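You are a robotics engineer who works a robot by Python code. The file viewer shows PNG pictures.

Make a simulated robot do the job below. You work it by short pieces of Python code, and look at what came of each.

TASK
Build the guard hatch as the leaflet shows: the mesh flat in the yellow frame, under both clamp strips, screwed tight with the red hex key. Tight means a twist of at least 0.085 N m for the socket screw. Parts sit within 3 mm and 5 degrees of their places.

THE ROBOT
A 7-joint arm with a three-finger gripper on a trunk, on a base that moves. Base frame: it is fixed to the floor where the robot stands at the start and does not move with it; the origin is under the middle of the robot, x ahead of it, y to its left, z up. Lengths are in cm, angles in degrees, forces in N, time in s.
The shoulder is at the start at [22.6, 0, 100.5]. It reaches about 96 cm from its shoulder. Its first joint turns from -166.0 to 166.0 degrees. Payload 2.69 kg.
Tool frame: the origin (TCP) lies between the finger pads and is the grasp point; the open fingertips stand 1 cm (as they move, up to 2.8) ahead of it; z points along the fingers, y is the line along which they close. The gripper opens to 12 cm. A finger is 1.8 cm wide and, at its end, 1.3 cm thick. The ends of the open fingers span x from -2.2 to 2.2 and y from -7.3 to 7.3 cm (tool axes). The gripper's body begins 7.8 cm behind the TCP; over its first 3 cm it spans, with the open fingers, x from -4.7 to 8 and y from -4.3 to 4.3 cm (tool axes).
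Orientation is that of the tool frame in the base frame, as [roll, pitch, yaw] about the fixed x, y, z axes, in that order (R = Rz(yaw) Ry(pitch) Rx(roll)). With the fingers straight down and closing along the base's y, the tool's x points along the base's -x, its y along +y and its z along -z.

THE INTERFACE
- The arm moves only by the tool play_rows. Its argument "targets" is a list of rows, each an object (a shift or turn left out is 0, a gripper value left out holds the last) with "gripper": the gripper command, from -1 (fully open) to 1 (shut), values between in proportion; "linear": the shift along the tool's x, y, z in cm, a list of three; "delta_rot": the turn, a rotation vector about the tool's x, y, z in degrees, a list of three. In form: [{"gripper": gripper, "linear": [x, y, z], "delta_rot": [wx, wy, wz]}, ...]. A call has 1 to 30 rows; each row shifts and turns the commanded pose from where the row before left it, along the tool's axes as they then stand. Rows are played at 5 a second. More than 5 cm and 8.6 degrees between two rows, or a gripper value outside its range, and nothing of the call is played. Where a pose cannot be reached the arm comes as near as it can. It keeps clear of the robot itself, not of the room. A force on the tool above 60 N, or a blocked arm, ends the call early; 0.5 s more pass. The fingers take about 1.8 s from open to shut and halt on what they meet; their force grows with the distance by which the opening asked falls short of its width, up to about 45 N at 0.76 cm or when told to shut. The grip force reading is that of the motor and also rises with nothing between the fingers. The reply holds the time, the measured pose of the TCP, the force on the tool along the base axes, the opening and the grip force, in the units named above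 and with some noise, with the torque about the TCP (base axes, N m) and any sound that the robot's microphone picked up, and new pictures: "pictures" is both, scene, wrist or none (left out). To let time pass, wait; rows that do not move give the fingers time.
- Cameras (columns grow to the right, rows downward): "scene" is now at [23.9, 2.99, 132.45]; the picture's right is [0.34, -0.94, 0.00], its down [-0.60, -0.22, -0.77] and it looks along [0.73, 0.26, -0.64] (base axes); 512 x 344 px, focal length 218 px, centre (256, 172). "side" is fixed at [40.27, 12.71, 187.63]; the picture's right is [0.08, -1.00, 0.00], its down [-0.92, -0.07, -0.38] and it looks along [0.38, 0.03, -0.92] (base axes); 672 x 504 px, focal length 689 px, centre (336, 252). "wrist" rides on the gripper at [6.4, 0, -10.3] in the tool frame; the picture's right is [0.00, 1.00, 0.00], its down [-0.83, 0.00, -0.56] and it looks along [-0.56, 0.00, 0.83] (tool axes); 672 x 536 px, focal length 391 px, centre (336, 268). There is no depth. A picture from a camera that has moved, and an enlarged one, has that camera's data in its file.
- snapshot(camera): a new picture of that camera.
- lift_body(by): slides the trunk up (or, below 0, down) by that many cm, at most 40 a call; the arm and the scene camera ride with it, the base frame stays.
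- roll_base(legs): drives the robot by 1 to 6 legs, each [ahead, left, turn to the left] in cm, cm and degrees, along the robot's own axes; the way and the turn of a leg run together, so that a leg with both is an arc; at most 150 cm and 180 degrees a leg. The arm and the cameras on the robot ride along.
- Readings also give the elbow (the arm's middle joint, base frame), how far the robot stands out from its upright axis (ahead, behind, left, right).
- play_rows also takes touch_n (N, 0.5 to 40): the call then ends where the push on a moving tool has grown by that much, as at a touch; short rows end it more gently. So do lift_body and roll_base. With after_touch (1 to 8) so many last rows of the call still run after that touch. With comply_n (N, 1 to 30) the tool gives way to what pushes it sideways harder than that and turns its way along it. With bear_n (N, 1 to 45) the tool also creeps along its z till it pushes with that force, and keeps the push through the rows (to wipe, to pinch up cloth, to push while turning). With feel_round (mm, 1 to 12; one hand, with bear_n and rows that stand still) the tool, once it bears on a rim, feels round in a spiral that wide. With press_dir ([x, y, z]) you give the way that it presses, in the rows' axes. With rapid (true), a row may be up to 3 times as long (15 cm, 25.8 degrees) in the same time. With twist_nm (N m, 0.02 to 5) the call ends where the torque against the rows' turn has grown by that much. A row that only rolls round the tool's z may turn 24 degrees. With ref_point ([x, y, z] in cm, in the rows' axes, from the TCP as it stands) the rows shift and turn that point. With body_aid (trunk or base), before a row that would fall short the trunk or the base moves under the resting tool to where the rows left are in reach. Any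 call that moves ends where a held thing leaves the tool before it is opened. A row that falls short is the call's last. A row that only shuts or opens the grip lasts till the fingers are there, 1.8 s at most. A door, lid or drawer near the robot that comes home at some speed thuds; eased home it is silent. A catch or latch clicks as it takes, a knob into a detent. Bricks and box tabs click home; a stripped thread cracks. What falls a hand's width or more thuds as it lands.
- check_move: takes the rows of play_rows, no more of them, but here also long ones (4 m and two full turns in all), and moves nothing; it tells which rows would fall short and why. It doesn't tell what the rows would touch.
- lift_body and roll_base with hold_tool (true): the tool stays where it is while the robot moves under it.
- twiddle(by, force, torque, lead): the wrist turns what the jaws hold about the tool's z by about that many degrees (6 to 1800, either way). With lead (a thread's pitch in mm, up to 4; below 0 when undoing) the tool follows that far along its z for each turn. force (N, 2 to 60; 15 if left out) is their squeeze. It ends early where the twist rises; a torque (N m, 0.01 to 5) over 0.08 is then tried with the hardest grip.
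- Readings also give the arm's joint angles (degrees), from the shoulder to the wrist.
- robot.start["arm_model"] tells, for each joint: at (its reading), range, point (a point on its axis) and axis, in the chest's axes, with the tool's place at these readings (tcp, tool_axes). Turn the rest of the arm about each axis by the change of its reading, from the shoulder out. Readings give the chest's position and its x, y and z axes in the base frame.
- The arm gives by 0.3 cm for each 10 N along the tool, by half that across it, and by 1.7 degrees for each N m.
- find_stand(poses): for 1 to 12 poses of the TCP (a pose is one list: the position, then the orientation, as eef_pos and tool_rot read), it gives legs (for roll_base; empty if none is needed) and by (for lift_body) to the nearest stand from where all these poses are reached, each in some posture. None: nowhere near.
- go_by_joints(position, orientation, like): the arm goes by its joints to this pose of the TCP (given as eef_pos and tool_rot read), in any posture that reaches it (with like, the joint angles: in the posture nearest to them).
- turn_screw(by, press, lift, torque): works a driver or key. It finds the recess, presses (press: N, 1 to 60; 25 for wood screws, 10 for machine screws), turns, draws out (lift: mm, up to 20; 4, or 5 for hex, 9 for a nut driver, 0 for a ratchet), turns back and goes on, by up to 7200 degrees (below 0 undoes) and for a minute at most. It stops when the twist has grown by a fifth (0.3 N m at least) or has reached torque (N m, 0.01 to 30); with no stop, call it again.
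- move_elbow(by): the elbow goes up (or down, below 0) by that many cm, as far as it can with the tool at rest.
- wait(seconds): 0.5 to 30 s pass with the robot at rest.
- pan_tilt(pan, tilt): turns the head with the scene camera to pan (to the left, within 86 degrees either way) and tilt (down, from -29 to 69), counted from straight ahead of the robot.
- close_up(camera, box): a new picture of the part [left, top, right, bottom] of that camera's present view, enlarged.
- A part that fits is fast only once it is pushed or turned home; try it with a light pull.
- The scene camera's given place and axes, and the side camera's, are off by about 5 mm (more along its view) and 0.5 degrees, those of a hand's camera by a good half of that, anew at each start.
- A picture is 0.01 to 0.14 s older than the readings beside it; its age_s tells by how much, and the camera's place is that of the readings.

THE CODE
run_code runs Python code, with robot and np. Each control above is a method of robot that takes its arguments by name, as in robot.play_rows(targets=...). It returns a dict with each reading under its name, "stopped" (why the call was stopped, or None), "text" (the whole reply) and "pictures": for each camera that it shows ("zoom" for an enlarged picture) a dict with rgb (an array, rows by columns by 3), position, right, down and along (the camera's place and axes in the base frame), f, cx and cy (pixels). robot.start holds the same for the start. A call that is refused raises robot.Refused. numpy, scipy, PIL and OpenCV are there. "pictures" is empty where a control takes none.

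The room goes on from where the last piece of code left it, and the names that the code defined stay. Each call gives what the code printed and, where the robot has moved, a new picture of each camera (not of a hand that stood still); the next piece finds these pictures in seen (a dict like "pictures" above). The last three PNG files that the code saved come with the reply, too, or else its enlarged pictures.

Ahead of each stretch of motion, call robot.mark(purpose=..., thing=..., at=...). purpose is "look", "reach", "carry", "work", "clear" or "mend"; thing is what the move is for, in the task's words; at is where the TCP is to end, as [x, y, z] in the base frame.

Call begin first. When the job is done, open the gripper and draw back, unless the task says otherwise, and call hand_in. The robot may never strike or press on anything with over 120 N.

Request:
begin()

```text
The code runs in /workdir/runs/start0.
time_s: 0.0
eef_pos: [47.27, 15.71, 113.63]
tool_rot: [180.0, 0.0, -179.9]
ft_force: [-1.3, -0.3, 0.7]
wrist_torque: [0.0, 0.01, -0.01]
gripper_width: 11.99
gripper_force: 0.1
joint angles: [35.9, 118.0, -44.7, 110.4, -43.4, 115.2, -82.7]
elbow: [48.93, -15.65, 119.6]
trunk travel left (down, up): [-58.2, 3.1]
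robot x, y, heading: [0.13, 0.1, -0.2]
stands out: [56.0, 30.6, 30.6, 30.6]
chest position: [12.56, -0.08, 100.41]
chest axes: [[1.0, 0.0, 0.0], [0.0, 1.0, 0.0], [0.0, 0.0, 1.0]]
head pan, tilt: [19.8, 39.5]
at 0 s; pictures: scene, wrist, side
```

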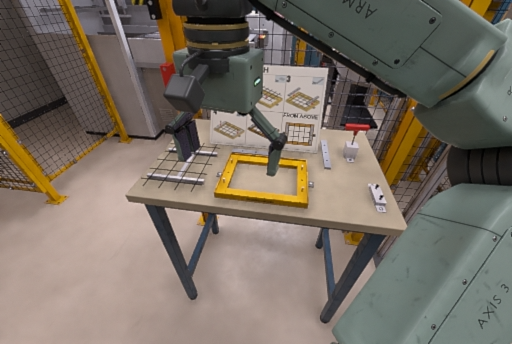

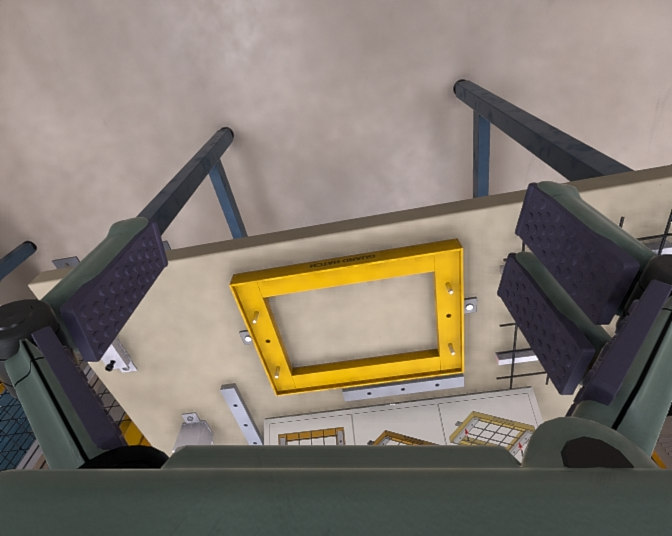

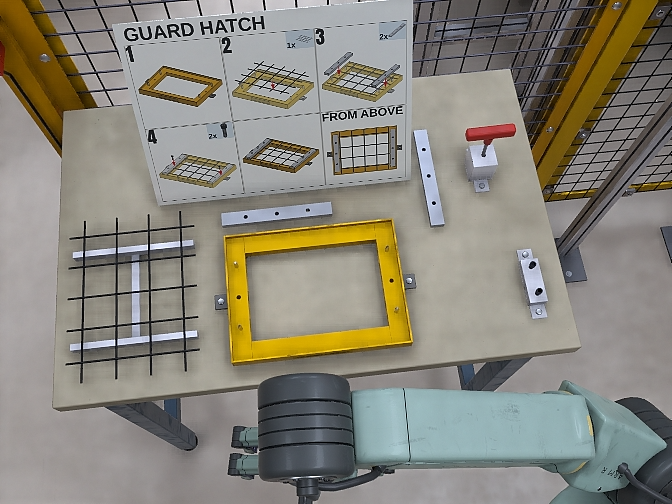

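```python
from PIL import Image
import json
print(robot.start.keys())
print(robot.start["arm_model"])
for k,v in robot.start["pictures"].items():
    print(k,{a:b for a,b in v.items() if a!='rgb'})
def save(p,name): Image.fromarray(np.asarray(p['rgb']).astype(np.uint8)).save(name)
Z={}
def zoom(cam,box,name):
    r=robot.close_up(camera=cam,box=box); p=r['pictures']['zoom']; Z[name]=p; save(p,name+'.png'); print(name,p['rgb'].shape,{a:b for a,b in p.items() if a!='rgb'}); return p
zoom('side',[115,0,425,215],'leaf');
zoom('side',[210,25,420,125],'leaf2');
zoom('side',[140,110,410,205],'leaf3');
```

```text
dict_keys(['stopped', 'text', 'time_s', 'eef_pos', 'tool_rot', 'ft_force', 'wrist_torque', 'gripper_width', 'gripper_force', 'joint angles', 'elbow', 'trunk travel left (down, up)', 'robot x, y, heading', 'stands out', 'chest position', 'chest axes', 'head pan, tilt', 'pictures', 'arm_model'])
{'at': [35.88, 117.98, -44.7, 110.35, -43.35, 115.16, -82.67], 'range': [[-164.0, 164.0], [-66.0, 124.0], [-147.0, 147.0], [2.0, 147.0], [-164.0, 164.0], [-115.0, 115.0], [-172.0, 172.0]], 'point': [[10.0, 0.0, 10.0], [10.0, 0.0, 0.0], [17.73, -5.59, 5.07], [36.26, -15.93, 19.1], [37.47, -6.36, 26.33], [34.63, 15.61, 36.74], [34.64, 15.61, 29.74]], 'axis': [[0.0, 0.0, -1.0], [-0.586, -0.8103, 0.0], [0.7156, -0.5176, 0.4691], [-0.6839, -0.3826, 0.6211], [-0.1158, 0.8976, 0.4254], [-0.9918, -0.1279, -0.0002], [0.0001, 0.0003, -1.0]], 'slides': [False, False, False, False, False, False, False], 'tcp': [34.64, 15.61, 13.2], 'tool_axes': [[-1.0, -0.0003, -0.0001], [-0.0003, 1.0, 0.0003], [0.0001, 0.0003, -1.0]]}
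scene {'position': array([ 23.9 ,   2.99, 132.45]), 'right': array([ 0.3384, -0.941 ,  0.    ]), 'down': array([-0.5981, -0.2151, -0.772 ]), 'along': array([ 0.7265,  0.2613, -0.6356]), 'f': 217.8, 'cx': 256.0, 'cy': 172.0, 'age_s': 0.032}
wrist {'position': array([ 40.89,  15.58, 123.91]), 'right': array([-5.e-03,  1.e+00,  4.e-04]), 'down': array([0.831 , 0.004 , 0.5563]), 'along': array([ 0.5563,  0.0031, -0.831 ]), 'f': 391.1, 'cx': 336.0, 'cy': 268.0, 'age_s': 0.049}
side {'position': array([ 40.27,  12.71, 187.63]), 'right': array([ 0.077, -0.997,  0.   ]), 'down': array([-0.9218, -0.0712, -0.3812]), 'along': array([ 0.3801,  0.0293, -0.9245]), 'f': 688.9, 'cx': 336.0, 'cy': 252.0, 'age_s': 0.088}
leaf (504, 672, 3) {'position': array([ 40.27,  12.71, 187.63]), 'right': array([ 0.077, -0.997,  0.   ]), 'down': array([-0.9218, -0.0712, -0.3812]), 'along': array([ 0.3801,  0.0293, -0.9245]), 'f': 1493.3, 'cx': 479.1, 'cy': 546.3, 'age_s': 0.088}
leaf2 (504, 672, 3) {'position': array([ 40.27,  12.71, 187.63]), 'right': array([ 0.077, -0.997,  0.   ]), 'down': array([-0.9218, -0.0712, -0.3812]), 'along': array([ 0.3801,  0.0293, -0.9245]), 'f': 2204.4, 'cx': 403.2, 'cy': 806.4, 'age_s': 0.088}
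leaf3 (504, 672, 3) {'position': array([ 40.27,  12.71, 187.63]), 'right': array([ 0.077, -0.997,  0.   ]), 'down': array([-0.9218, -0.0712, -0.3812]), 'along': array([ 0.3801,  0.0293, -0.9245]), 'f': 1714.6, 'cx': 487.8, 'cy': 487.2, 'age_s': 0.088}
at 0 s; pictures: leaf.png, leaf2.png, leaf3.png
```

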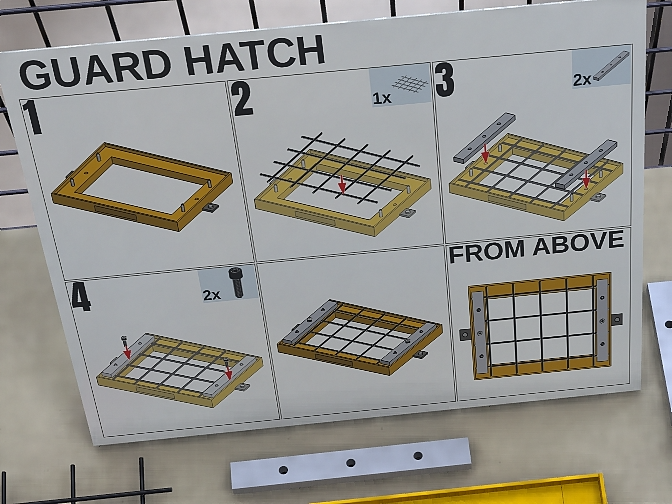

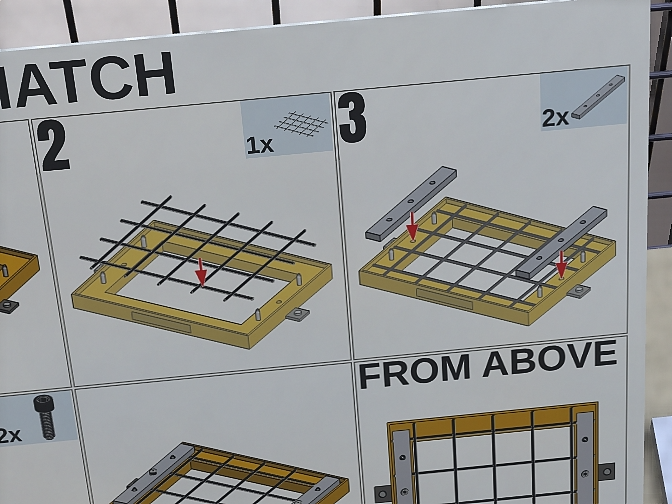

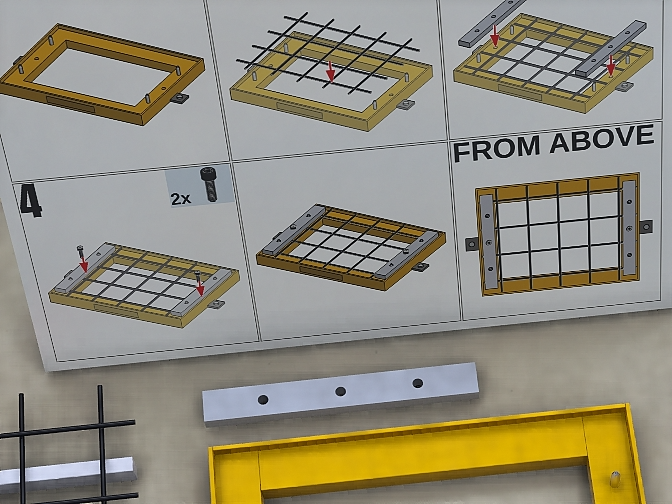

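```python
zoom('side',[315,115,415,185],'leaf4');
zoom('side',[20,200,260,395],'mesh');
zoom('side',[205,195,435,375],'frame');
```

```text
leaf4 (504, 672, 3) {'position': array([ 40.27,  12.71, 187.63]), 'right': array([ 0.077, -0.997,  0.   ]), 'down': array([-0.9218, -0.0712, -0.3812]), 'along': array([ 0.3801,  0.0293, -0.9245]), 'f': 4629.3, 'cx': 141.1, 'cy': 937.4, 'age_s': 0.088}
mesh (504, 672, 3) {'position': array([ 40.27,  12.71, 187.63]), 'right': array([ 0.077, -0.997,  0.   ]), 'down': array([-0.9218, -0.0712, -0.3812]), 'along': array([ 0.3801,  0.0293, -0.9245]), 'f': 1780.5, 'cx': 842.6, 'cy': 134.4, 'age_s': 0.088}
frame (504, 672, 3) {'position': array([ 40.27,  12.71, 187.63]), 'right': array([ 0.077, -0.997,  0.   ]), 'down': array([-0.9218, -0.0712, -0.3812]), 'along': array([ 0.3801,  0.0293, -0.9245]), 'f': 1928.9, 'cx': 380.8, 'cy': 159.6, 'age_s': 0.088}
at 0 s; pictures: leaf4.png, mesh.png, frame.png
```

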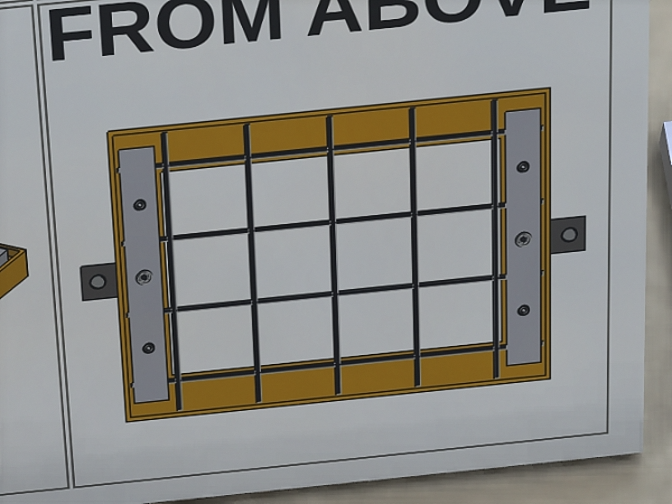

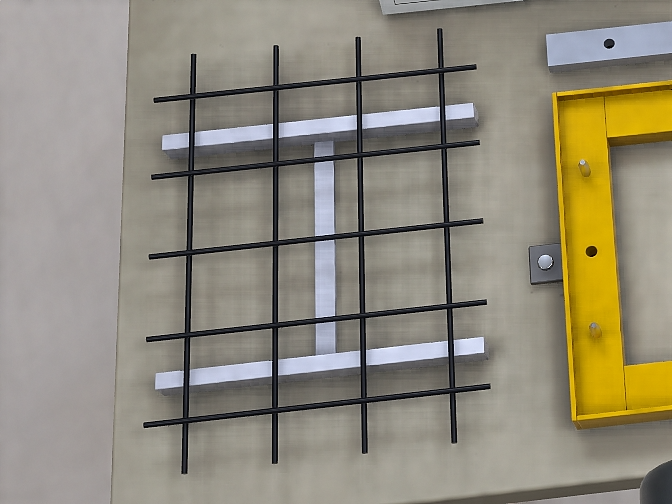

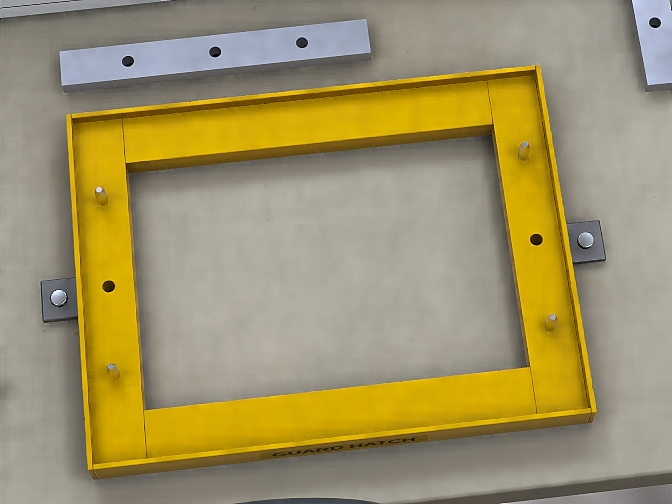

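```python
zoom('side',[405,110,535,235],'key');
zoom('side',[485,240,585,325],'screws');
zoom('side',[222,50,322,120],'leaf5');
```

```text
key (504, 672, 3) {'position': array([ 40.27,  12.71, 187.63]), 'right': array([ 0.077, -0.997,  0.   ]), 'down': array([-0.9218, -0.0712, -0.3812]), 'along': array([ 0.3801,  0.0293, -0.9245]), 'f': 2777.6, 'cx': -204.3, 'cy': 572.5, 'age_s': 0.088}
screws (504, 672, 3) {'position': array([ 40.27,  12.71, 187.63]), 'right': array([ 0.077, -0.997,  0.   ]), 'down': array([-0.9218, -0.0712, -0.3812]), 'along': array([ 0.3801,  0.0293, -0.9245]), 'f': 4084.7, 'cx': -844.0, 'cy': 71.2, 'age_s': 0.088}
leaf5 (504, 672, 3) {'position': array([ 40.27,  12.71, 187.63]), 'right': array([ 0.077, -0.997,  0.   ]), 'down': array([-0.9218, -0.0712, -0.3812]), 'along': array([ 0.3801,  0.0293, -0.9245]), 'f': 4629.3, 'cx': 766.1, 'cy': 1374.2, 'age_s': 0.088}
at 0 s; pictures: key.png, screws.png, leaf5.png
```

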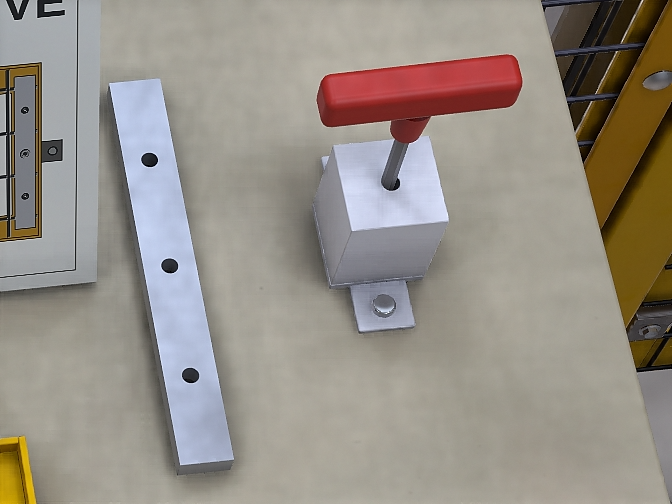

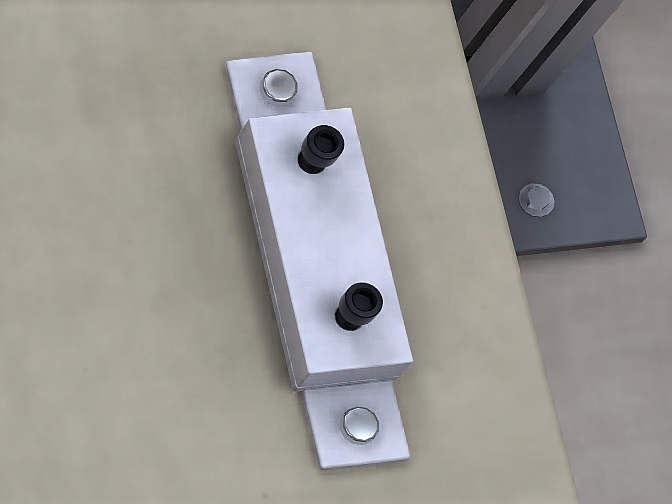

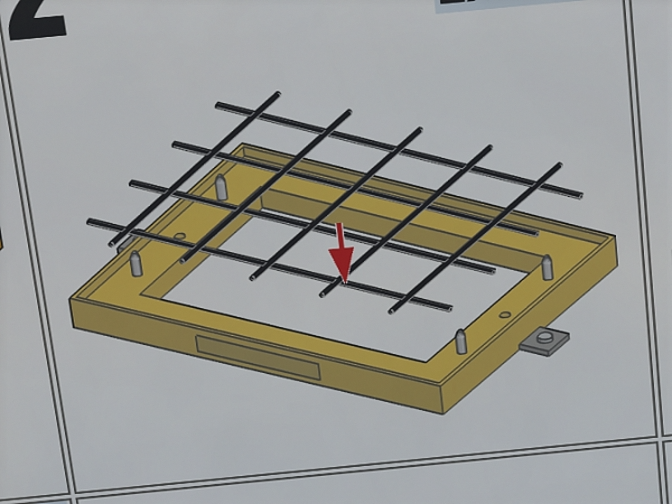

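```python
zoom('scene',[130,130,230,200],'s_mesh');
zoom('scene',[205,140,325,215],'s_frame');
zoom('scene',[315,115,405,220],'s_key');
```

```text
s_mesh (344, 512, 3) {'position': array([ 23.9 ,   2.99, 132.45]), 'right': array([ 0.3384, -0.941 ,  0.    ]), 'down': array([-0.5981, -0.2151, -0.772 ]), 'along': array([ 0.7265,  0.2613, -0.6356]), 'f': 1070.5, 'cx': 629.5, 'cy': 206.4, 'age_s': 0.032}
s_frame (344, 512, 3) {'position': array([ 23.9 ,   2.99, 132.45]), 'right': array([ 0.3384, -0.941 ,  0.    ]), 'down': array([-0.5981, -0.2151, -0.772 ]), 'along': array([ 0.7265,  0.2613, -0.6356]), 'f': 929.4, 'cx': 217.6, 'cy': 148.5, 'age_s': 0.032}
s_key (344, 512, 3) {'position': array([ 23.9 ,   2.99, 132.45]), 'right': array([ 0.3384, -0.941 ,  0.    ]), 'down': array([-0.5981, -0.2151, -0.772 ]), 'along': array([ 0.7265,  0.2613, -0.6356]), 'f': 713.7, 'cx': -84.7, 'cy': 186.7, 'age_s': 0.032}
at 0 s; pictures: s_mesh.png, s_frame.png, s_key.png
```

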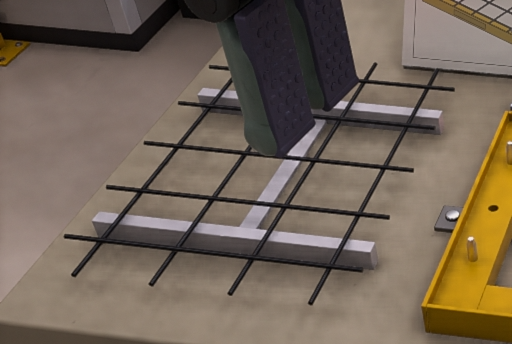

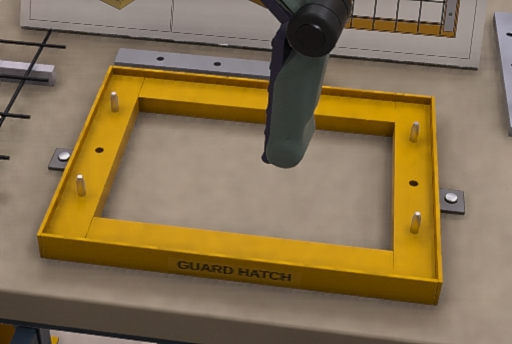

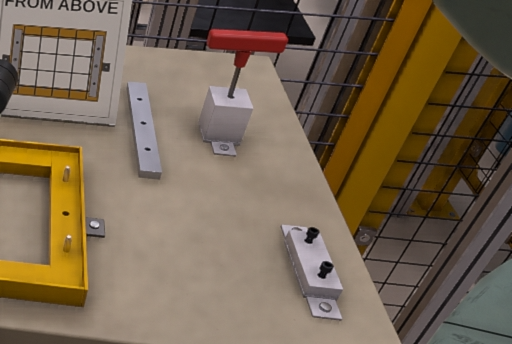

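```python
def zoom(cam,box,name,pr=False):
    r=robot.close_up(camera=cam,box=box); p=r['pictures']['zoom']; Z[name]=p; save(p,name+'.png'); 
    if pr: print(name,{a:b for a,b in p.items() if a!='rgb'})
    return p
def ray(p,u,v):
    d=np.array(p['along'])+np.array(p['right'])*(u-p['cx'])/p['f']+np.array(p['down'])*(v-p['cy'])/p['f']
    return np.array(p['position'],float),d/np.linalg.norm(d)
def tri(obs):
    A=np.zeros((3,3));b=np.zeros(3);rs=[]
    for p,u,v in obs:
        if isinstance(p,str): p=Z[p]
        o,d=ray(p,u,v);M=np.eye(3)-np.outer(d,d);A+=M;b+=M@o;rs.append((o,M))
    X=np.linalg.solve(A,b)
    return X,[float(np.linalg.norm(M@(X-o))) for o,M in rs]
def onz(p,u,v,z):
    if isinstance(p,str): p=Z[p]
    o,d=ray(p,u,v);return o+d*(z-o[2])/d[2]
def proj(p,X):
    if isinstance(p,str): p=Z[p]
    d=np.array(X,float)-p['position'];z=d@p['along']
    return np.stack([p['cx']+p['f']*(d@p['right'])/z,p['cy']+p['f']*(d@p['down'])/z],-1)
np.set_printoptions(precision=3,suppress=True)
zoom('wrist',[205,265,345,405],'w0_R',True);
zoom('wrist',[380,230,540,400],'w0_L',True);
zoom('wrist',[80,330,280,450],'w0_S',True);
```

```text
w0_R {'position': array([ 40.89,  15.58, 123.91]), 'right': array([-0.005,  1.   ,  0.   ]), 'down': array([0.831, 0.004, 0.556]), 'along': array([ 0.556,  0.003, -0.831]), 'f': 1497.3, 'cx': 569.5, 'cy': 11.5, 'age_s': 0.049}
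w0_L {'position': array([ 40.89,  15.58, 123.91]), 'right': array([-0.005,  1.   ,  0.   ]), 'down': array([0.831, 0.004, 0.556]), 'along': array([ 0.556,  0.003, -0.831]), 'f': 1233.1, 'cx': -55.0, 'cy': 119.8, 'age_s': 0.049}
w0_S {'position': array([ 40.89,  15.58, 123.91]), 'right': array([-0.005,  1.   ,  0.   ]), 'down': array([0.831, 0.004, 0.556]), 'along': array([ 0.556,  0.003, -0.831]), 'f': 1314.1, 'cx': 860.2, 'cy': -141.9, 'age_s': 0.049}
at 0 s; pictures: w0_R.png, w0_L.png, w0_S.png
```

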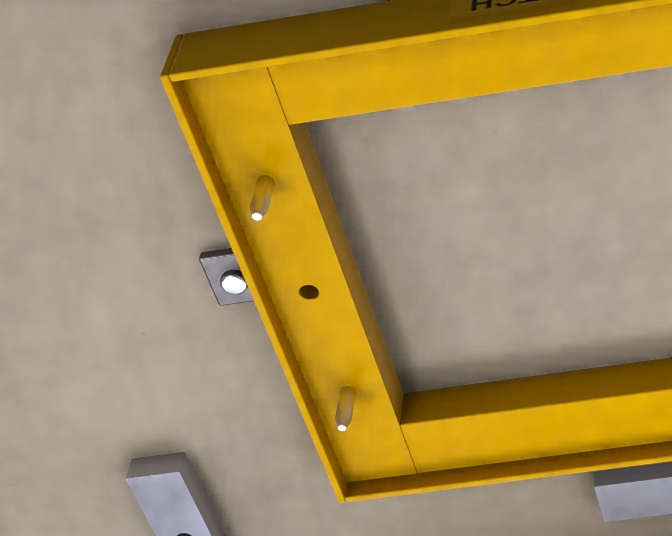

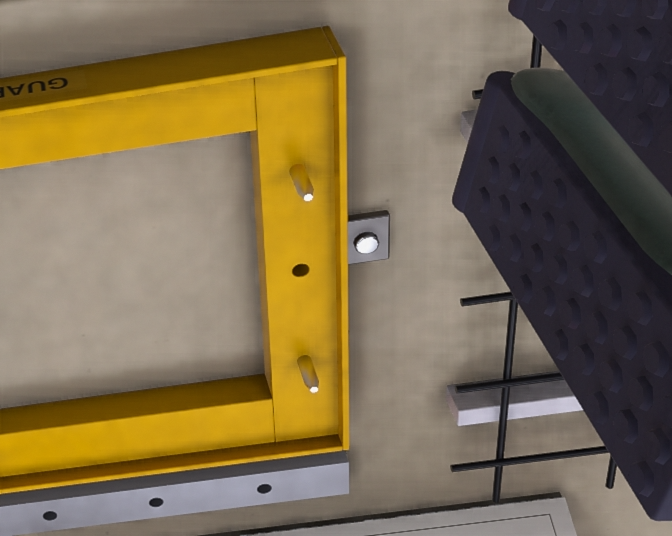

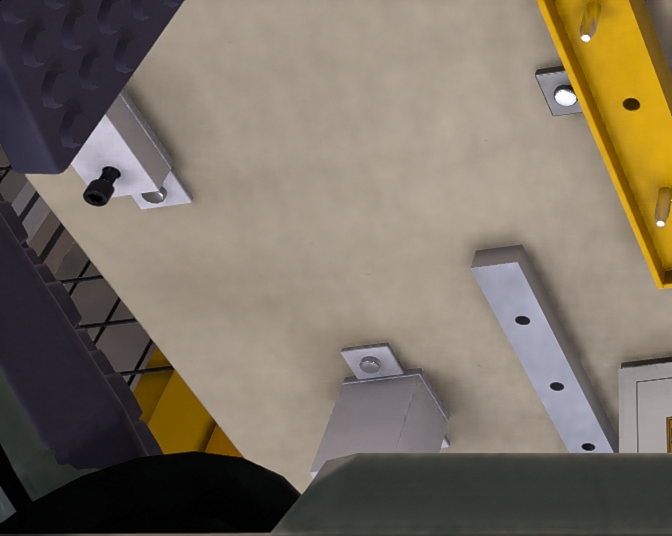

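```python
from scipy.spatial.transform import Rotation as Rot
from scipy.optimize import least_squares
F={
'hL':[('frame',108.5,286.5),('s_frame',99.5,150),('w0_L',300.5,270)],
'hR':[('frame',536,239.5),('s_frame',413.5,183.5),('w0_R',309,291.5)],
'pLf':[('frame',98.5,189),('s_frame',113.5,93),('w0_L',314,389)],
'pLn':[('frame',110,366),('s_frame',79.5,176),('w0_L',308,197)],
'pRf':[('frame',526,143),('s_frame',416,122),('w0_R',342,427.5)],
'pRn':[('frame',554,317),('s_frame',417,213),('w0_R',257,216)],
'cLf':[('frame',66,114),('s_frame',108,66),('w0_L',349,450)],
'cLn':[('frame',87,470),('s_frame',38,236),('w0_L',346,57)],
'cRf':[('frame',540,65),('s_frame',436,96),('w0_R',340,502)],
'cRn':[('frame',596,412),('s_frame',442,283),('w0_R',161,76)],
'bL':[('frame',58.5,297.5),('s_frame',63.5,156),('w0_L',366.5,243)],
'bR':[('frame',586,240),('s_frame',451.5,197.5),('w0_R',233,284)],
'A1':[('frame',128,61.5),('w0_L',264,489),('s_frame',160.5,58.5)],
'A2':[('frame',215,52),('w0_L',156,502.5),('s_frame',217.5,63.5)],
'A3':[('frame',302,42.5),('w0_L',50,516)],
'B1':[('key',149.5,160),('w0_S',588,447),('s_key',139.5,99)],
'B2':[('key',169.5,265.5),('w0_S',557,386),('s_key',143.5,123)],
'B3':[('key',190.5,375.5),('w0_S',522.5,320),('s_key',147.5,149)],
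'kb':[('key',384.5,305),('w0_S',369.5,365),('s_key',224,147.5)],
'sF':[('screws',326,142),('w0_S',95,197),('s_key',313,231)],
'sN':[('screws',364,299),('s_key',326.5,265.5)],
'sFh':[('screws',311,161),('w0_S',110,174),('s_key',309,240.5)],
'sbN':[('screws',362,424),('s_key',325,306)],
'khole':[('key',391,184),('s_key',231,97)],
'm_l0n':[('mesh',184,472),('s_mesh',73,275)],
'm_l1n':[('mesh',274.5,462),('s_mesh',151,284)],
'm_l2n':[('mesh',364.5,452),('s_mesh',230,294)],
'm_l3n':[('mesh',454.5,442),('s_mesh',310,303)],
'm_l3f':[('mesh',439.5,29.5),('s_mesh',436,70)],
'm_l2f':[('mesh',358,38),('s_mesh',375,63),('w0_L',610,487)],
'm_c0r':[('mesh',476,67),('s_mesh',454,89),('w0_L',451,468)],
'm_c1r':[('mesh',479.5,143),('s_mesh',434,128),('w0_L',456,388.5)],
'm_c2r':[('mesh',483,220.5),('s_mesh',413,170),('w0_L',461,302)],
'm_c3r':[('mesh',487,302),('s_mesh',389,217)],
'm_c4r':[('mesh',490.5,386.5),('s_mesh',362,269.5)],
'm_c0l':[('mesh',154,100),('s_mesh',209,67)],
'm_c1l':[('mesh',151.5,177),('s_mesh',179,103)],
'm_c2l':[('mesh',149,257),('s_mesh',145,143)],
'm_c3l':[('mesh',146.5,339.5),('s_mesh',107,187)],
'm_c4l':[('mesh',144,425),('s_mesh',65,236.5)],
}
def camof(n): return 'scene' if n.startswith('s_') else 'wrist' if n.startswith('w') else 'side'
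def adj(p,x):
    R=Rot.from_rotvec(np.radians(x[3:6])).as_matrix()
    q=dict(p);q['position']=np.array(p['position'])+x[:3]
    for k in('right','down','along'): q[k]=R@np.array(p[k])
    return q
names=list(F);X0=np.array([tri(F[n])[0] for n in names])
cams=['wrist','side','scene']
def res(x):
    C={c:x[6*i:6*i+6] for i,c in enumerate(cams)};X=x[18:].reshape(-1,3);r=[]
    Q={n:adj(Z[n],C[camof(n)]) for n in Z}
    for i,n in enumerate(names):
        for im,u,v in F[n]: r+=list((proj(Q[im],X[i])-[u+.5,v+.5])/1.0)
    r+=list(C['wrist']/[.3,.3,.3,.3,.3,.3])+list(C['side']/[.5,.5,.8,.5,.5,.5])+list(C['scene']/[.6,.5,.6,.5,.5,.5])
    ix=names.index
    for g in (['hL','hR'],['pLf','pLn','pRf','pRn'],['cLf','cLn','cRf','cRn'],['A1','A2','A3','B1','B2','B3']):
        zz=X[[ix(k) for k in g],2]; r+=list((zz-zz.mean())/0.02)
    return np.array(r)
s=least_squares(res,np.r_[np.zeros(18),X0.ravel()])
print(s.x[:18].reshape(3,6),np.sqrt(np.mean(s.fun**2)))
P0={n:s.x[18:].reshape(-1,3)[i] for i,n in enumerate(names)}
C0={c:s.x[6*i:6*i+6] for i,c in enumerate(cams)}
for i,n in enumerate(names): print(n,X0[i],P0[n])
```

```text
[[-0.134 -0.093  0.095  0.217  0.018  0.053]
 [ 0.019  0.058  0.475 -0.035 -0.145 -0.166]
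 [ 0.509  0.2   -0.648 -0.395 -0.057  0.001]] 0.3438173424932472
hL [73.105 30.212 86.508] [73.973 30.468 85.411]
hR [77.79   6.825 86.259] [78.556  6.666 85.411]
pLf [78.161 31.221 88.17 ] [79.086 31.473 87.14 ]
pLn [68.106 29.251 88.247] [68.895 29.494 87.141]
pRf [82.815  7.788 88.044] [83.694  7.634 87.141]
pRn [72.769  5.84  88.012] [73.481  5.664 87.143]
cLf [82.958 33.907 87.118] [83.994 34.181 86.088]
cLn [62.745 29.92  87.063] [63.373 30.155 86.086]
cRf [88.247  7.1   86.971] [89.194  6.97  86.087]
cRn [68.036  3.219 86.833] [68.601  3.028 86.089]
bL [72.575 33.095 85.472] [73.458 33.408 84.308]
bR [78.342  3.947 85.294] [79.08   3.751 84.493]
A1 [87.1   30.971 85.897] [88.207 31.227 84.82 ]
A2 [88.103 25.989 85.879] [89.207 26.152 84.819]
A3 [89.317 20.991 85.525] [90.21  21.078 84.819]
B1 [102.128   2.353  85.689] [103.289   2.118  84.82 ]
B2 [97.182  1.373 85.614] [98.197  1.147 84.817]
B3 [92.12   0.412 85.654] [93.086  0.162 84.819]
kb [96.347 -7.651 85.001] [97.311 -8.004 84.243]
sF [ 81.876 -15.125  87.369] [ 82.513 -15.482  86.793]
sN [ 77.58  -16.017  87.208] [ 78.183 -16.348  86.671]
sFh [ 81.794 -15.075  86.214] [ 82.416 -15.392  85.631]
sbN [ 74.945 -16.491  84.891] [ 75.497 -16.811  84.396]
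khole [99.343 -7.025 89.72 ] [100.396  -7.378  88.903]
m_l0n [57.964 51.64  87.073] [58.819 52.229 85.522]
m_l1n [58.961 46.649 87.006] [59.789 47.104 85.556]
m_l2n [59.969 41.691 86.851] [60.765 42.023 85.506]
m_l3n [60.943 36.67  86.849] [61.704 36.89  85.615]
m_l3f [86.743 41.736 86.965] [88.039 42.086 85.517]
m_l2f [85.925 46.571 86.761] [86.988 47.08  85.711]
m_c0r [84.389 38.81  87.002] [85.451 39.2   85.916]
m_c1r [79.351 37.838 86.982] [80.328 38.217 85.893]
m_c2r [74.397 36.855 86.992] [75.288 37.225 85.894]
m_c3r [69.264 35.976 87.238] [70.151 36.191 85.982]
m_c4r [64.246 35.008 87.232] [65.039 35.198 86.024]
m_c0l [80.384 58.251 87.496] [81.737 59.035 85.79 ]
m_c1l [75.403 57.255 87.485] [76.639 58.015 85.802]
m_c2l [70.391 56.277 87.467] [71.516 57.006 85.811]
m_c3l [65.387 55.302 87.475] [66.406 55.997 85.847]
m_c4l [60.403 54.345 87.421] [61.323 55.012 85.817]
at 0 s; pictures: none, as the robot has not moved
```

```python
for i in range(4):
    r=robot.snapshot(camera='wrist'); p=r['pictures']['wrist']; print({k:v for k,v in r.items() if k not in('pictures',)}); print(p['position'],p['right'],p['along'])
zoom('scene',[140,0,340,190],'s_hand');
zoom('scene',[195,55,385,175],'s_leaf');
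zoom('side',[215,360,375,504],'hand');
```

```text
{'stopped': None, 'text': 'taken', 'taken': ''}
[ 40.89  15.58 123.91] [-0.005  1.     0.   ] [ 0.556  0.003 -0.831]
{'stopped': None, 'text': 'taken', 'taken': ''}
[ 40.89  15.58 123.91] [-0.005  1.     0.   ] [ 0.556  0.003 -0.831]
{'stopped': None, 'text': 'taken', 'taken': ''}
[ 40.89  15.58 123.91] [-0.005  1.     0.   ] [ 0.556  0.003 -0.831]
{'stopped': None, 'text': 'taken', 'taken': ''}
[ 40.89  15.58 123.91] [-0.005  1.     0.   ] [ 0.556  0.003 -0.831]
at 0 s; pictures: s_hand.png, s_leaf.png, hand.png
```

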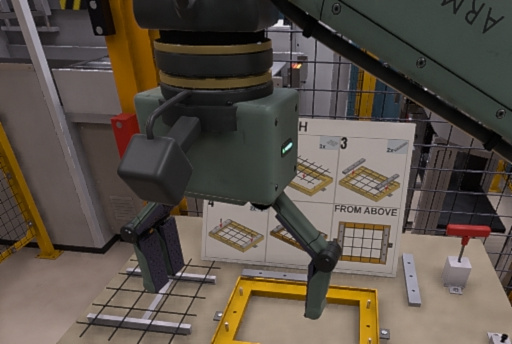

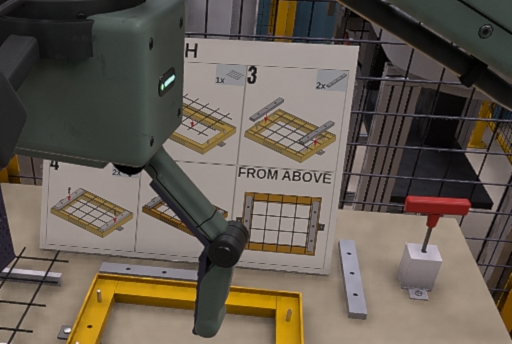

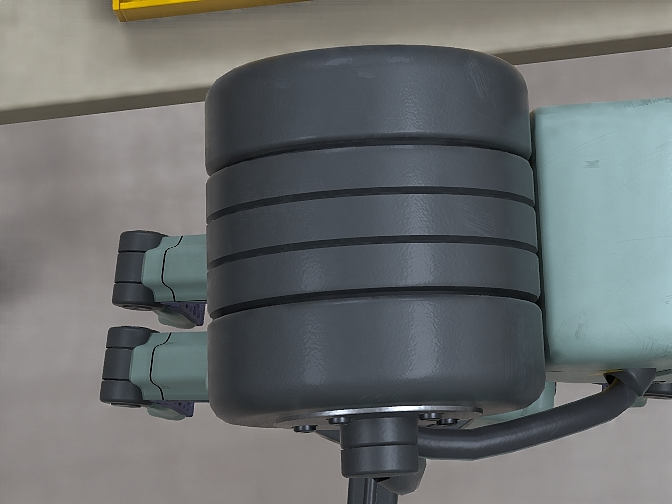

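```python
Z['side0']=robot.start['pictures']['side'];Z['s_0']=robot.start['pictures']['scene'];Z['w0']=robot.start['pictures']['wrist']
def A0(n): return adj(Z[n],C0[camof(n)])
def tri0(obs): return tri([(A0(n),u+.5,v+.5) for n,u,v in obs])
print('leaf BR',tri0([('key',97,283),('s_leaf',330,275)]))
print('leaf BL',tri0([('leaf3',47,371),('s_leaf',40,249)]))
print('leaf a',tri0([('leaf2',628,64),('s_leaf',349,68)]))
print('leaf b',tri0([('leaf2',333,93),('s_leaf',244,65)]))
print('key handle TR',tri0([('key',520,70),('s_key',285,37)]))
print('key handle TL',tri0([('key',327,88),('s_key',210,33)]))
print('table NR',onz(A0('side0'),580,347,83.8),'NL',onz(A0('side0'),52,406,83.8))
print('strip B corners',[onz(A0('key'),u,v,84.82) for u,v in[(109,82),(160,79),(234,460),(179,465)]])
print('strip A corners',[onz(A0('frame'),u,v,84.82) for u,v in[(60,51),(368,19),(371,52),(62,86)]])
print('rails',[tri0(o) for o in ([('mesh',484,337),('s_mesh',374,242)],[('mesh',155,374),('s_mesh',100,213)],[('mesh',473,103),('s_mesh',441,112)])])
print('bar',tri0([('mesh',335,352),('s_mesh',259,227)]))
def pose(p,psi): return list(p)+[180,0,(psi)%360-180]
poses=[pose([71,46.5,87],11),pose([71,46.5,97],11),pose([76,21,87],-79),pose([89.2,26.1,87],-79),pose([74,30.5,88],11),pose([96,1,87],11),pose([78.5,6.7,88],11),pose([82.5,-15.4,88],11),pose([100.4,-7.4,97],-79),pose([100.4,-7.4,106],-79),pose([74,30.5,100],-79),pose([78.5,6.7,100],-79)]
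print(robot.find_stand(poses=poses))
```

```text
leaf BR (array([97.5  ,  4.05 , 84.203]), [0.06804422547727984, 0.0680442254772794])
leaf BL (array([89.67 , 46.253, 83.91 ]), [0.025923144002368247, 0.025923144002352894])
leaf a (array([110.448,   7.645, 108.493]), [0.0022501376133649206, 0.002250137613369155])
leaf b (array([107.997,  21.148, 108.165]), [0.25274664285141535, 0.25274664285143045])
key handle TR (array([101.218, -10.739,  96.54 ]), [0.09450392325811054, 0.09450392325810932])
key handle TL (array([100.043,  -3.362,  96.231]), [0.09732612121317423, 0.09732612121317506])
table NR [ 70.397 -23.033  83.8  ] NL [55.381 56.507 83.8  ]
strip B corners [array([107.099,   3.993,  84.82 ]), array([107.417,   1.787,  84.82 ]), array([89.381, -1.673, 84.82 ]), array([88.987,  0.569, 84.82 ])]
strip A corners [array([88.612, 35.365, 84.82 ]), array([92.089, 17.296, 84.82 ]), array([89.922, 16.951, 84.82 ]), array([86.352, 34.932, 84.82 ])]
rails [(array([68.114, 36.181, 85.478]), [0.045952107665902124, 0.04595210766590748]), (array([64.552, 55.275, 85.188]), [0.03892511533912814, 0.03892511533910898]), (array([83.256, 39.227, 85.218]), [0.03723141400974195, 0.03723141400974223])]
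bar (array([66.868, 44.66 , 85.162]), [0.34028494423318667, 0.34028494423315836])
{'stopped': None, 'text': 'legs: [[30.0, 0.0, 0.0]]\nby: 0.0', 'legs': [[30.0, 0.0, 0.0]], 'by': 0.0, 'pictures': {}}
at 0 s; pictures: scene, wrist, side
```

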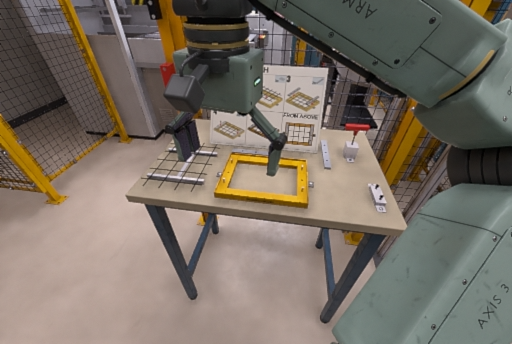

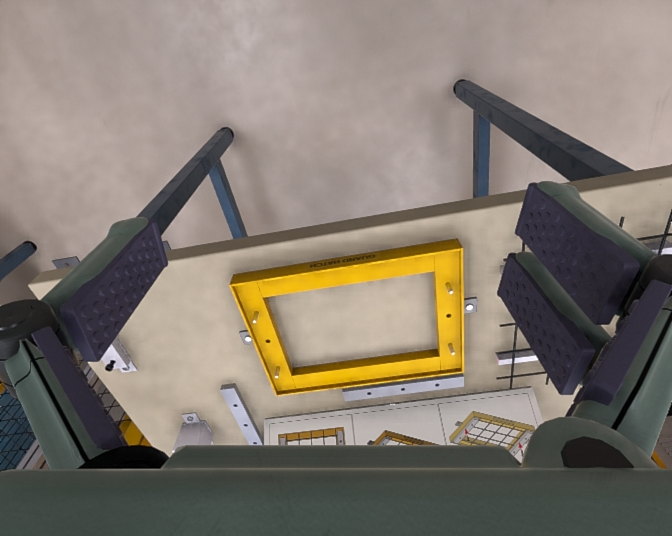

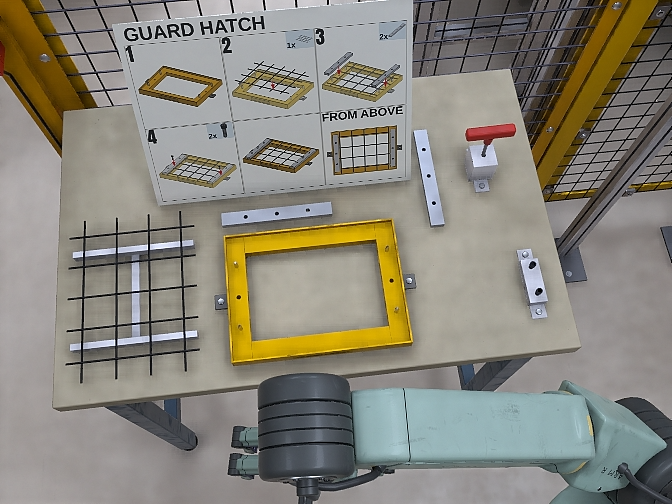

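```python
robot.mark(purpose='reach',thing='mesh',at=[71,46.6,87])
r=robot.roll_base(legs=[[20,0,0]]);print(r['text'])
LOG=[r]
p=robot.snapshot(camera='wrist')['pictures']['wrist'];print({a:b for a,b in p.items() if a!='rgb'})
```

```text
time_s: 1.8
eef_pos: [66.66, 15.54, 113.67]
tool_rot: [180.0, 0.0, -180.0]
ft_force: [-0.6, -0.9, 0.1]
wrist_torque: [0.02, -0.01, -0.01]
gripper_width: 11.99
gripper_force: 0.0
joint angles: [35.9, 118.0, -44.7, 110.4, -43.4, 115.2, -82.7]
elbow: [68.14, -15.85, 119.77]
trunk travel left (down, up): [-58.2, 3.1]
robot x, y, heading: [19.1, 0.34, 0.1]
stands out: [56.0, 30.6, 30.6, 30.6]
chest position: [31.92, -0.03, 100.45]
chest axes: [[1.0, -0.0013, -0.0003], [0.0013, 1.0, 0.0], [0.0003, 0.0, 1.0]]
head pan, tilt: [19.8, 39.5]
{'position': array([ 60.09,  15.53, 123.87]), 'right': array([-0.003,  1.   ,  0.001]), 'down': array([0.83 , 0.003, 0.557]), 'along': array([ 0.557,  0.002, -0.83 ]), 'f': 391.1, 'cx': 336.0, 'cy': 268.0, 'age_s': 0.028}
at 2 s; pictures: scene, wrist, side
```

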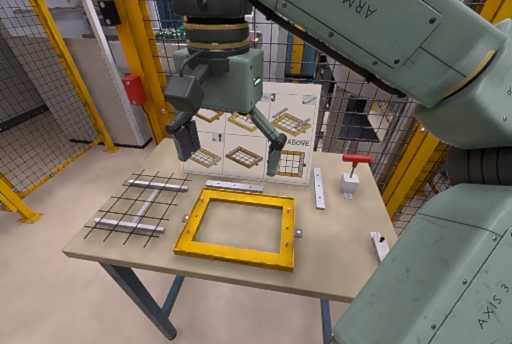

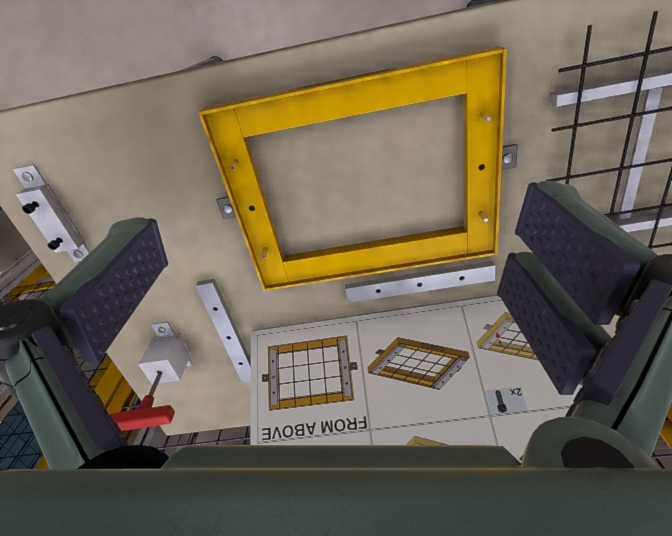

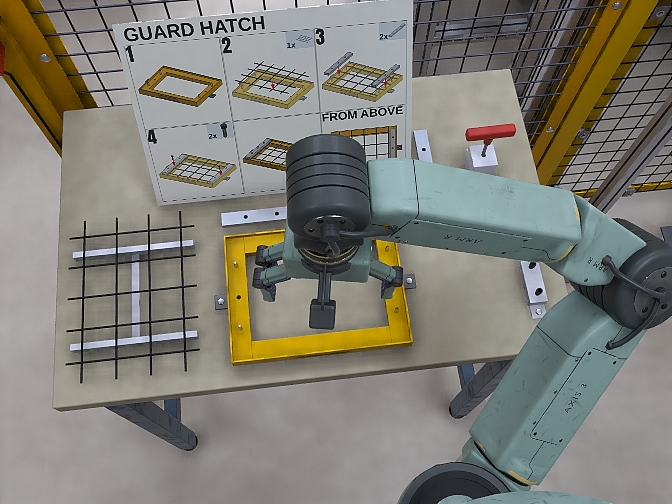

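```python
import cv2
from scipy import ndimage as ndi
from PIL import ImageDraw
SZ={'wrist':(672,536),'side':(672,504),'scene':(512,344)}
VIEWS={}   # name -> dict(cam, pic)
OBS=[]     # (view, feature, xn, yn, sigma_px)
def newview(name,cam):
    p=robot.snapshot(camera=cam)['pictures'][cam];VIEWS[name]=dict(cam=cam,pic=p);return p
def zat(view,uv,k=6):
    cam=VIEWS[view]['cam'];W,H=SZ[cam];w,h=W/k,H/k
    l=float(np.clip(uv[0]-w/2,0,W-w));t=float(np.clip(uv[1]-h/2,0,H-h))
    return robot.close_up(camera=cam,box=[l,t,l+w,t+h])['pictures']['zoom']
MOUNT={'wrist':np.zeros(6),'side':np.zeros(6),'scene':np.zeros(6)}  # in camera axes
VCOR={}
def camR(p):
    R=np.array([p['right'],p['down'],p['along']],float).T;U,_,Vt=np.linalg.svd(R);return U@Vt
def cal(p,cam,m=None,vc=None):
    m=MOUNT[cam] if m is None else m
    R=camR(p);q=dict(p);pos=np.array(p['position'])+R@m[:3];R=R@Rot.from_rotvec(np.radians(m[3:6])).as_matrix()
    if vc is not None: pos=pos+vc[:3];R=Rot.from_rotvec(np.radians(vc[3:])).as_matrix()@R
    q['position']=pos;q['right'],q['down'],q['along']=R.T;return q
for c,n in(('wrist','w0'),('side','side0'),('scene','s_0')):
    R=camR(Z[n]);MOUNT[c]=np.r_[R.T@C0[c][:3],R.T@C0[c][3:]]
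def blob(p,uv,rad,dark=True,search=40):
    g=cv2.GaussianBlur(np.asarray(p['rgb'],np.float32)[...,:2].mean(2) if dark else np.asarray(p['rgb'],np.float32)[...,2],(0,0),1.0)
    if not dark: g=255-g
    d=cv2.GaussianBlur(g,(0,0),rad*0.6)-cv2.GaussianBlur(g,(0,0),rad*1.2)
    yy,xx=np.mgrid[:g.shape[0],:g.shape[1]]
    d[np.hypot(xx-uv[0],yy-uv[1])>search]=1e9
    y,x=np.unravel_index(d.argmin(),d.shape);rr=np.hypot(xx-x,yy-y)
    lo=np.percentile(g[rr<rad*.6],50);hi=np.median(g[(rr>rad*1.4)&(rr<rad*1.9)])
    m=(g<lo+(hi-lo)*0.55)&(rr<rad*1.9);lab,n=ndi.label(m)
    if lab[y,x]==0: return np.array([x+.5,y+.5])
    m=ndi.binary_fill_holes(lab==lab[y,x])
    return np.array([xx[m].mean()+.5,yy[m].mean()+.5])
def tile(p,uv,label,half=55,marks=()):
    im=Image.fromarray(np.asarray(p['rgb']).astype(np.uint8));x,y=int(uv[0]),int(uv[1])
    S=165;c=im.crop((x-half,y-half,x+half,y+half)).resize((S,S),Image.BICUBIC);d=ImageDraw.Draw(c);k=S/2/half
    a,b=(uv[0]-x+half)*k,(uv[1]-y+half)*k;d.line([a-4,b,a+4,b],fill='red');d.line([a,b-4,a,b+4],fill='red');d.text((2,2),label,fill='blue');return c
def sheet(ts,name):
    n=len(ts);cols=min(5,n);im=Image.new('RGB',(165*cols,165*((n+cols-1)//cols)))
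    for i,t in enumerate(ts): im.paste(t,(165*(i%cols),165*(i//cols)))
    im.save(name)
PT=dict(P0)
def measure(view,feats,search=0.5):
    V=VIEWS[view];cam=V['cam'];ts=[]
    for n in feats:
        dark=not n.startswith('p');rad=0.33 if dark else 0.14
        uv=proj(cal(V['pic'],cam),PT[n]);W,H=SZ[cam]
        if not(3<uv[0]<W-3 and 3<uv[1]<H-3): print(n,'outside');continue
        z=zat(view,uv);q=cal(z,cam);u0=proj(q,PT[n]);sc=z['f']/((PT[n]-q['position'])@q['along'])
        u=blob(z,u0,rad*sc,dark,search*sc)
        OBS[:]=[o for o in OBS if not(o[0]==view and o[1]==n)]
        OBS.append((view,n,(u[0]-z['cx'])/z['f'],(u[1]-z['cy'])/z['f'],0.15 if dark else 0.3))
        ts.append(tile(z,u,view+' '+n,int(sc*1.0)));print(view,n,'off cm',(u-u0)/sc)
    return ts
newview('w1','wrist');newview('c1','scene');newview('side','side')
fe=['hL','hR','pLf','pLn','pRf','pRn','A1','A2','A3','B1','B2','B3']
ts=measure('w1',fe,0.8)+measure('c1',[f for f in fe if f[0]!='p'],0.8)
sheet(ts,'t.png')
zoom('wrist',[0,160,120,270],'w1_scr');zoom('wrist',[95,315,235,440],'w1_key');
```

```text
w1 hL off cm [ 0.073 -0.481]
w1 hR off cm [-0.076 -0.432]
w1 pLf off cm [ 0.072 -0.462]
w1 pLn off cm [ 0.04  -0.525]
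w1 pRf off cm [-0.068 -0.44 ]
w1 pRn off cm [-0.049 -0.482]
w1 A1 off cm [ 0.076 -0.419]
w1 A2 off cm [ 0.037 -0.417]
w1 A3 off cm [-0.001 -0.414]
w1 B1 off cm [-0.081 -0.337]
w1 B2 off cm [-0.101 -0.359]
w1 B3 off cm [-0.102 -0.368]
c1 hL off cm [-0.186  0.259]
c1 hR off cm [-0.075  0.253]
c1 A1 off cm [-0.178  0.235]
c1 A2 off cm [-0.146  0.244]
c1 A3 off cm [-0.124  0.248]
c1 B1 off cm [-0.051  0.22 ]
c1 B2 off cm [-0.034  0.231]
c1 B3 off cm [-0.042  0.234]
at 2 s; pictures: t.png, w1_scr.png, w1_key.png
```

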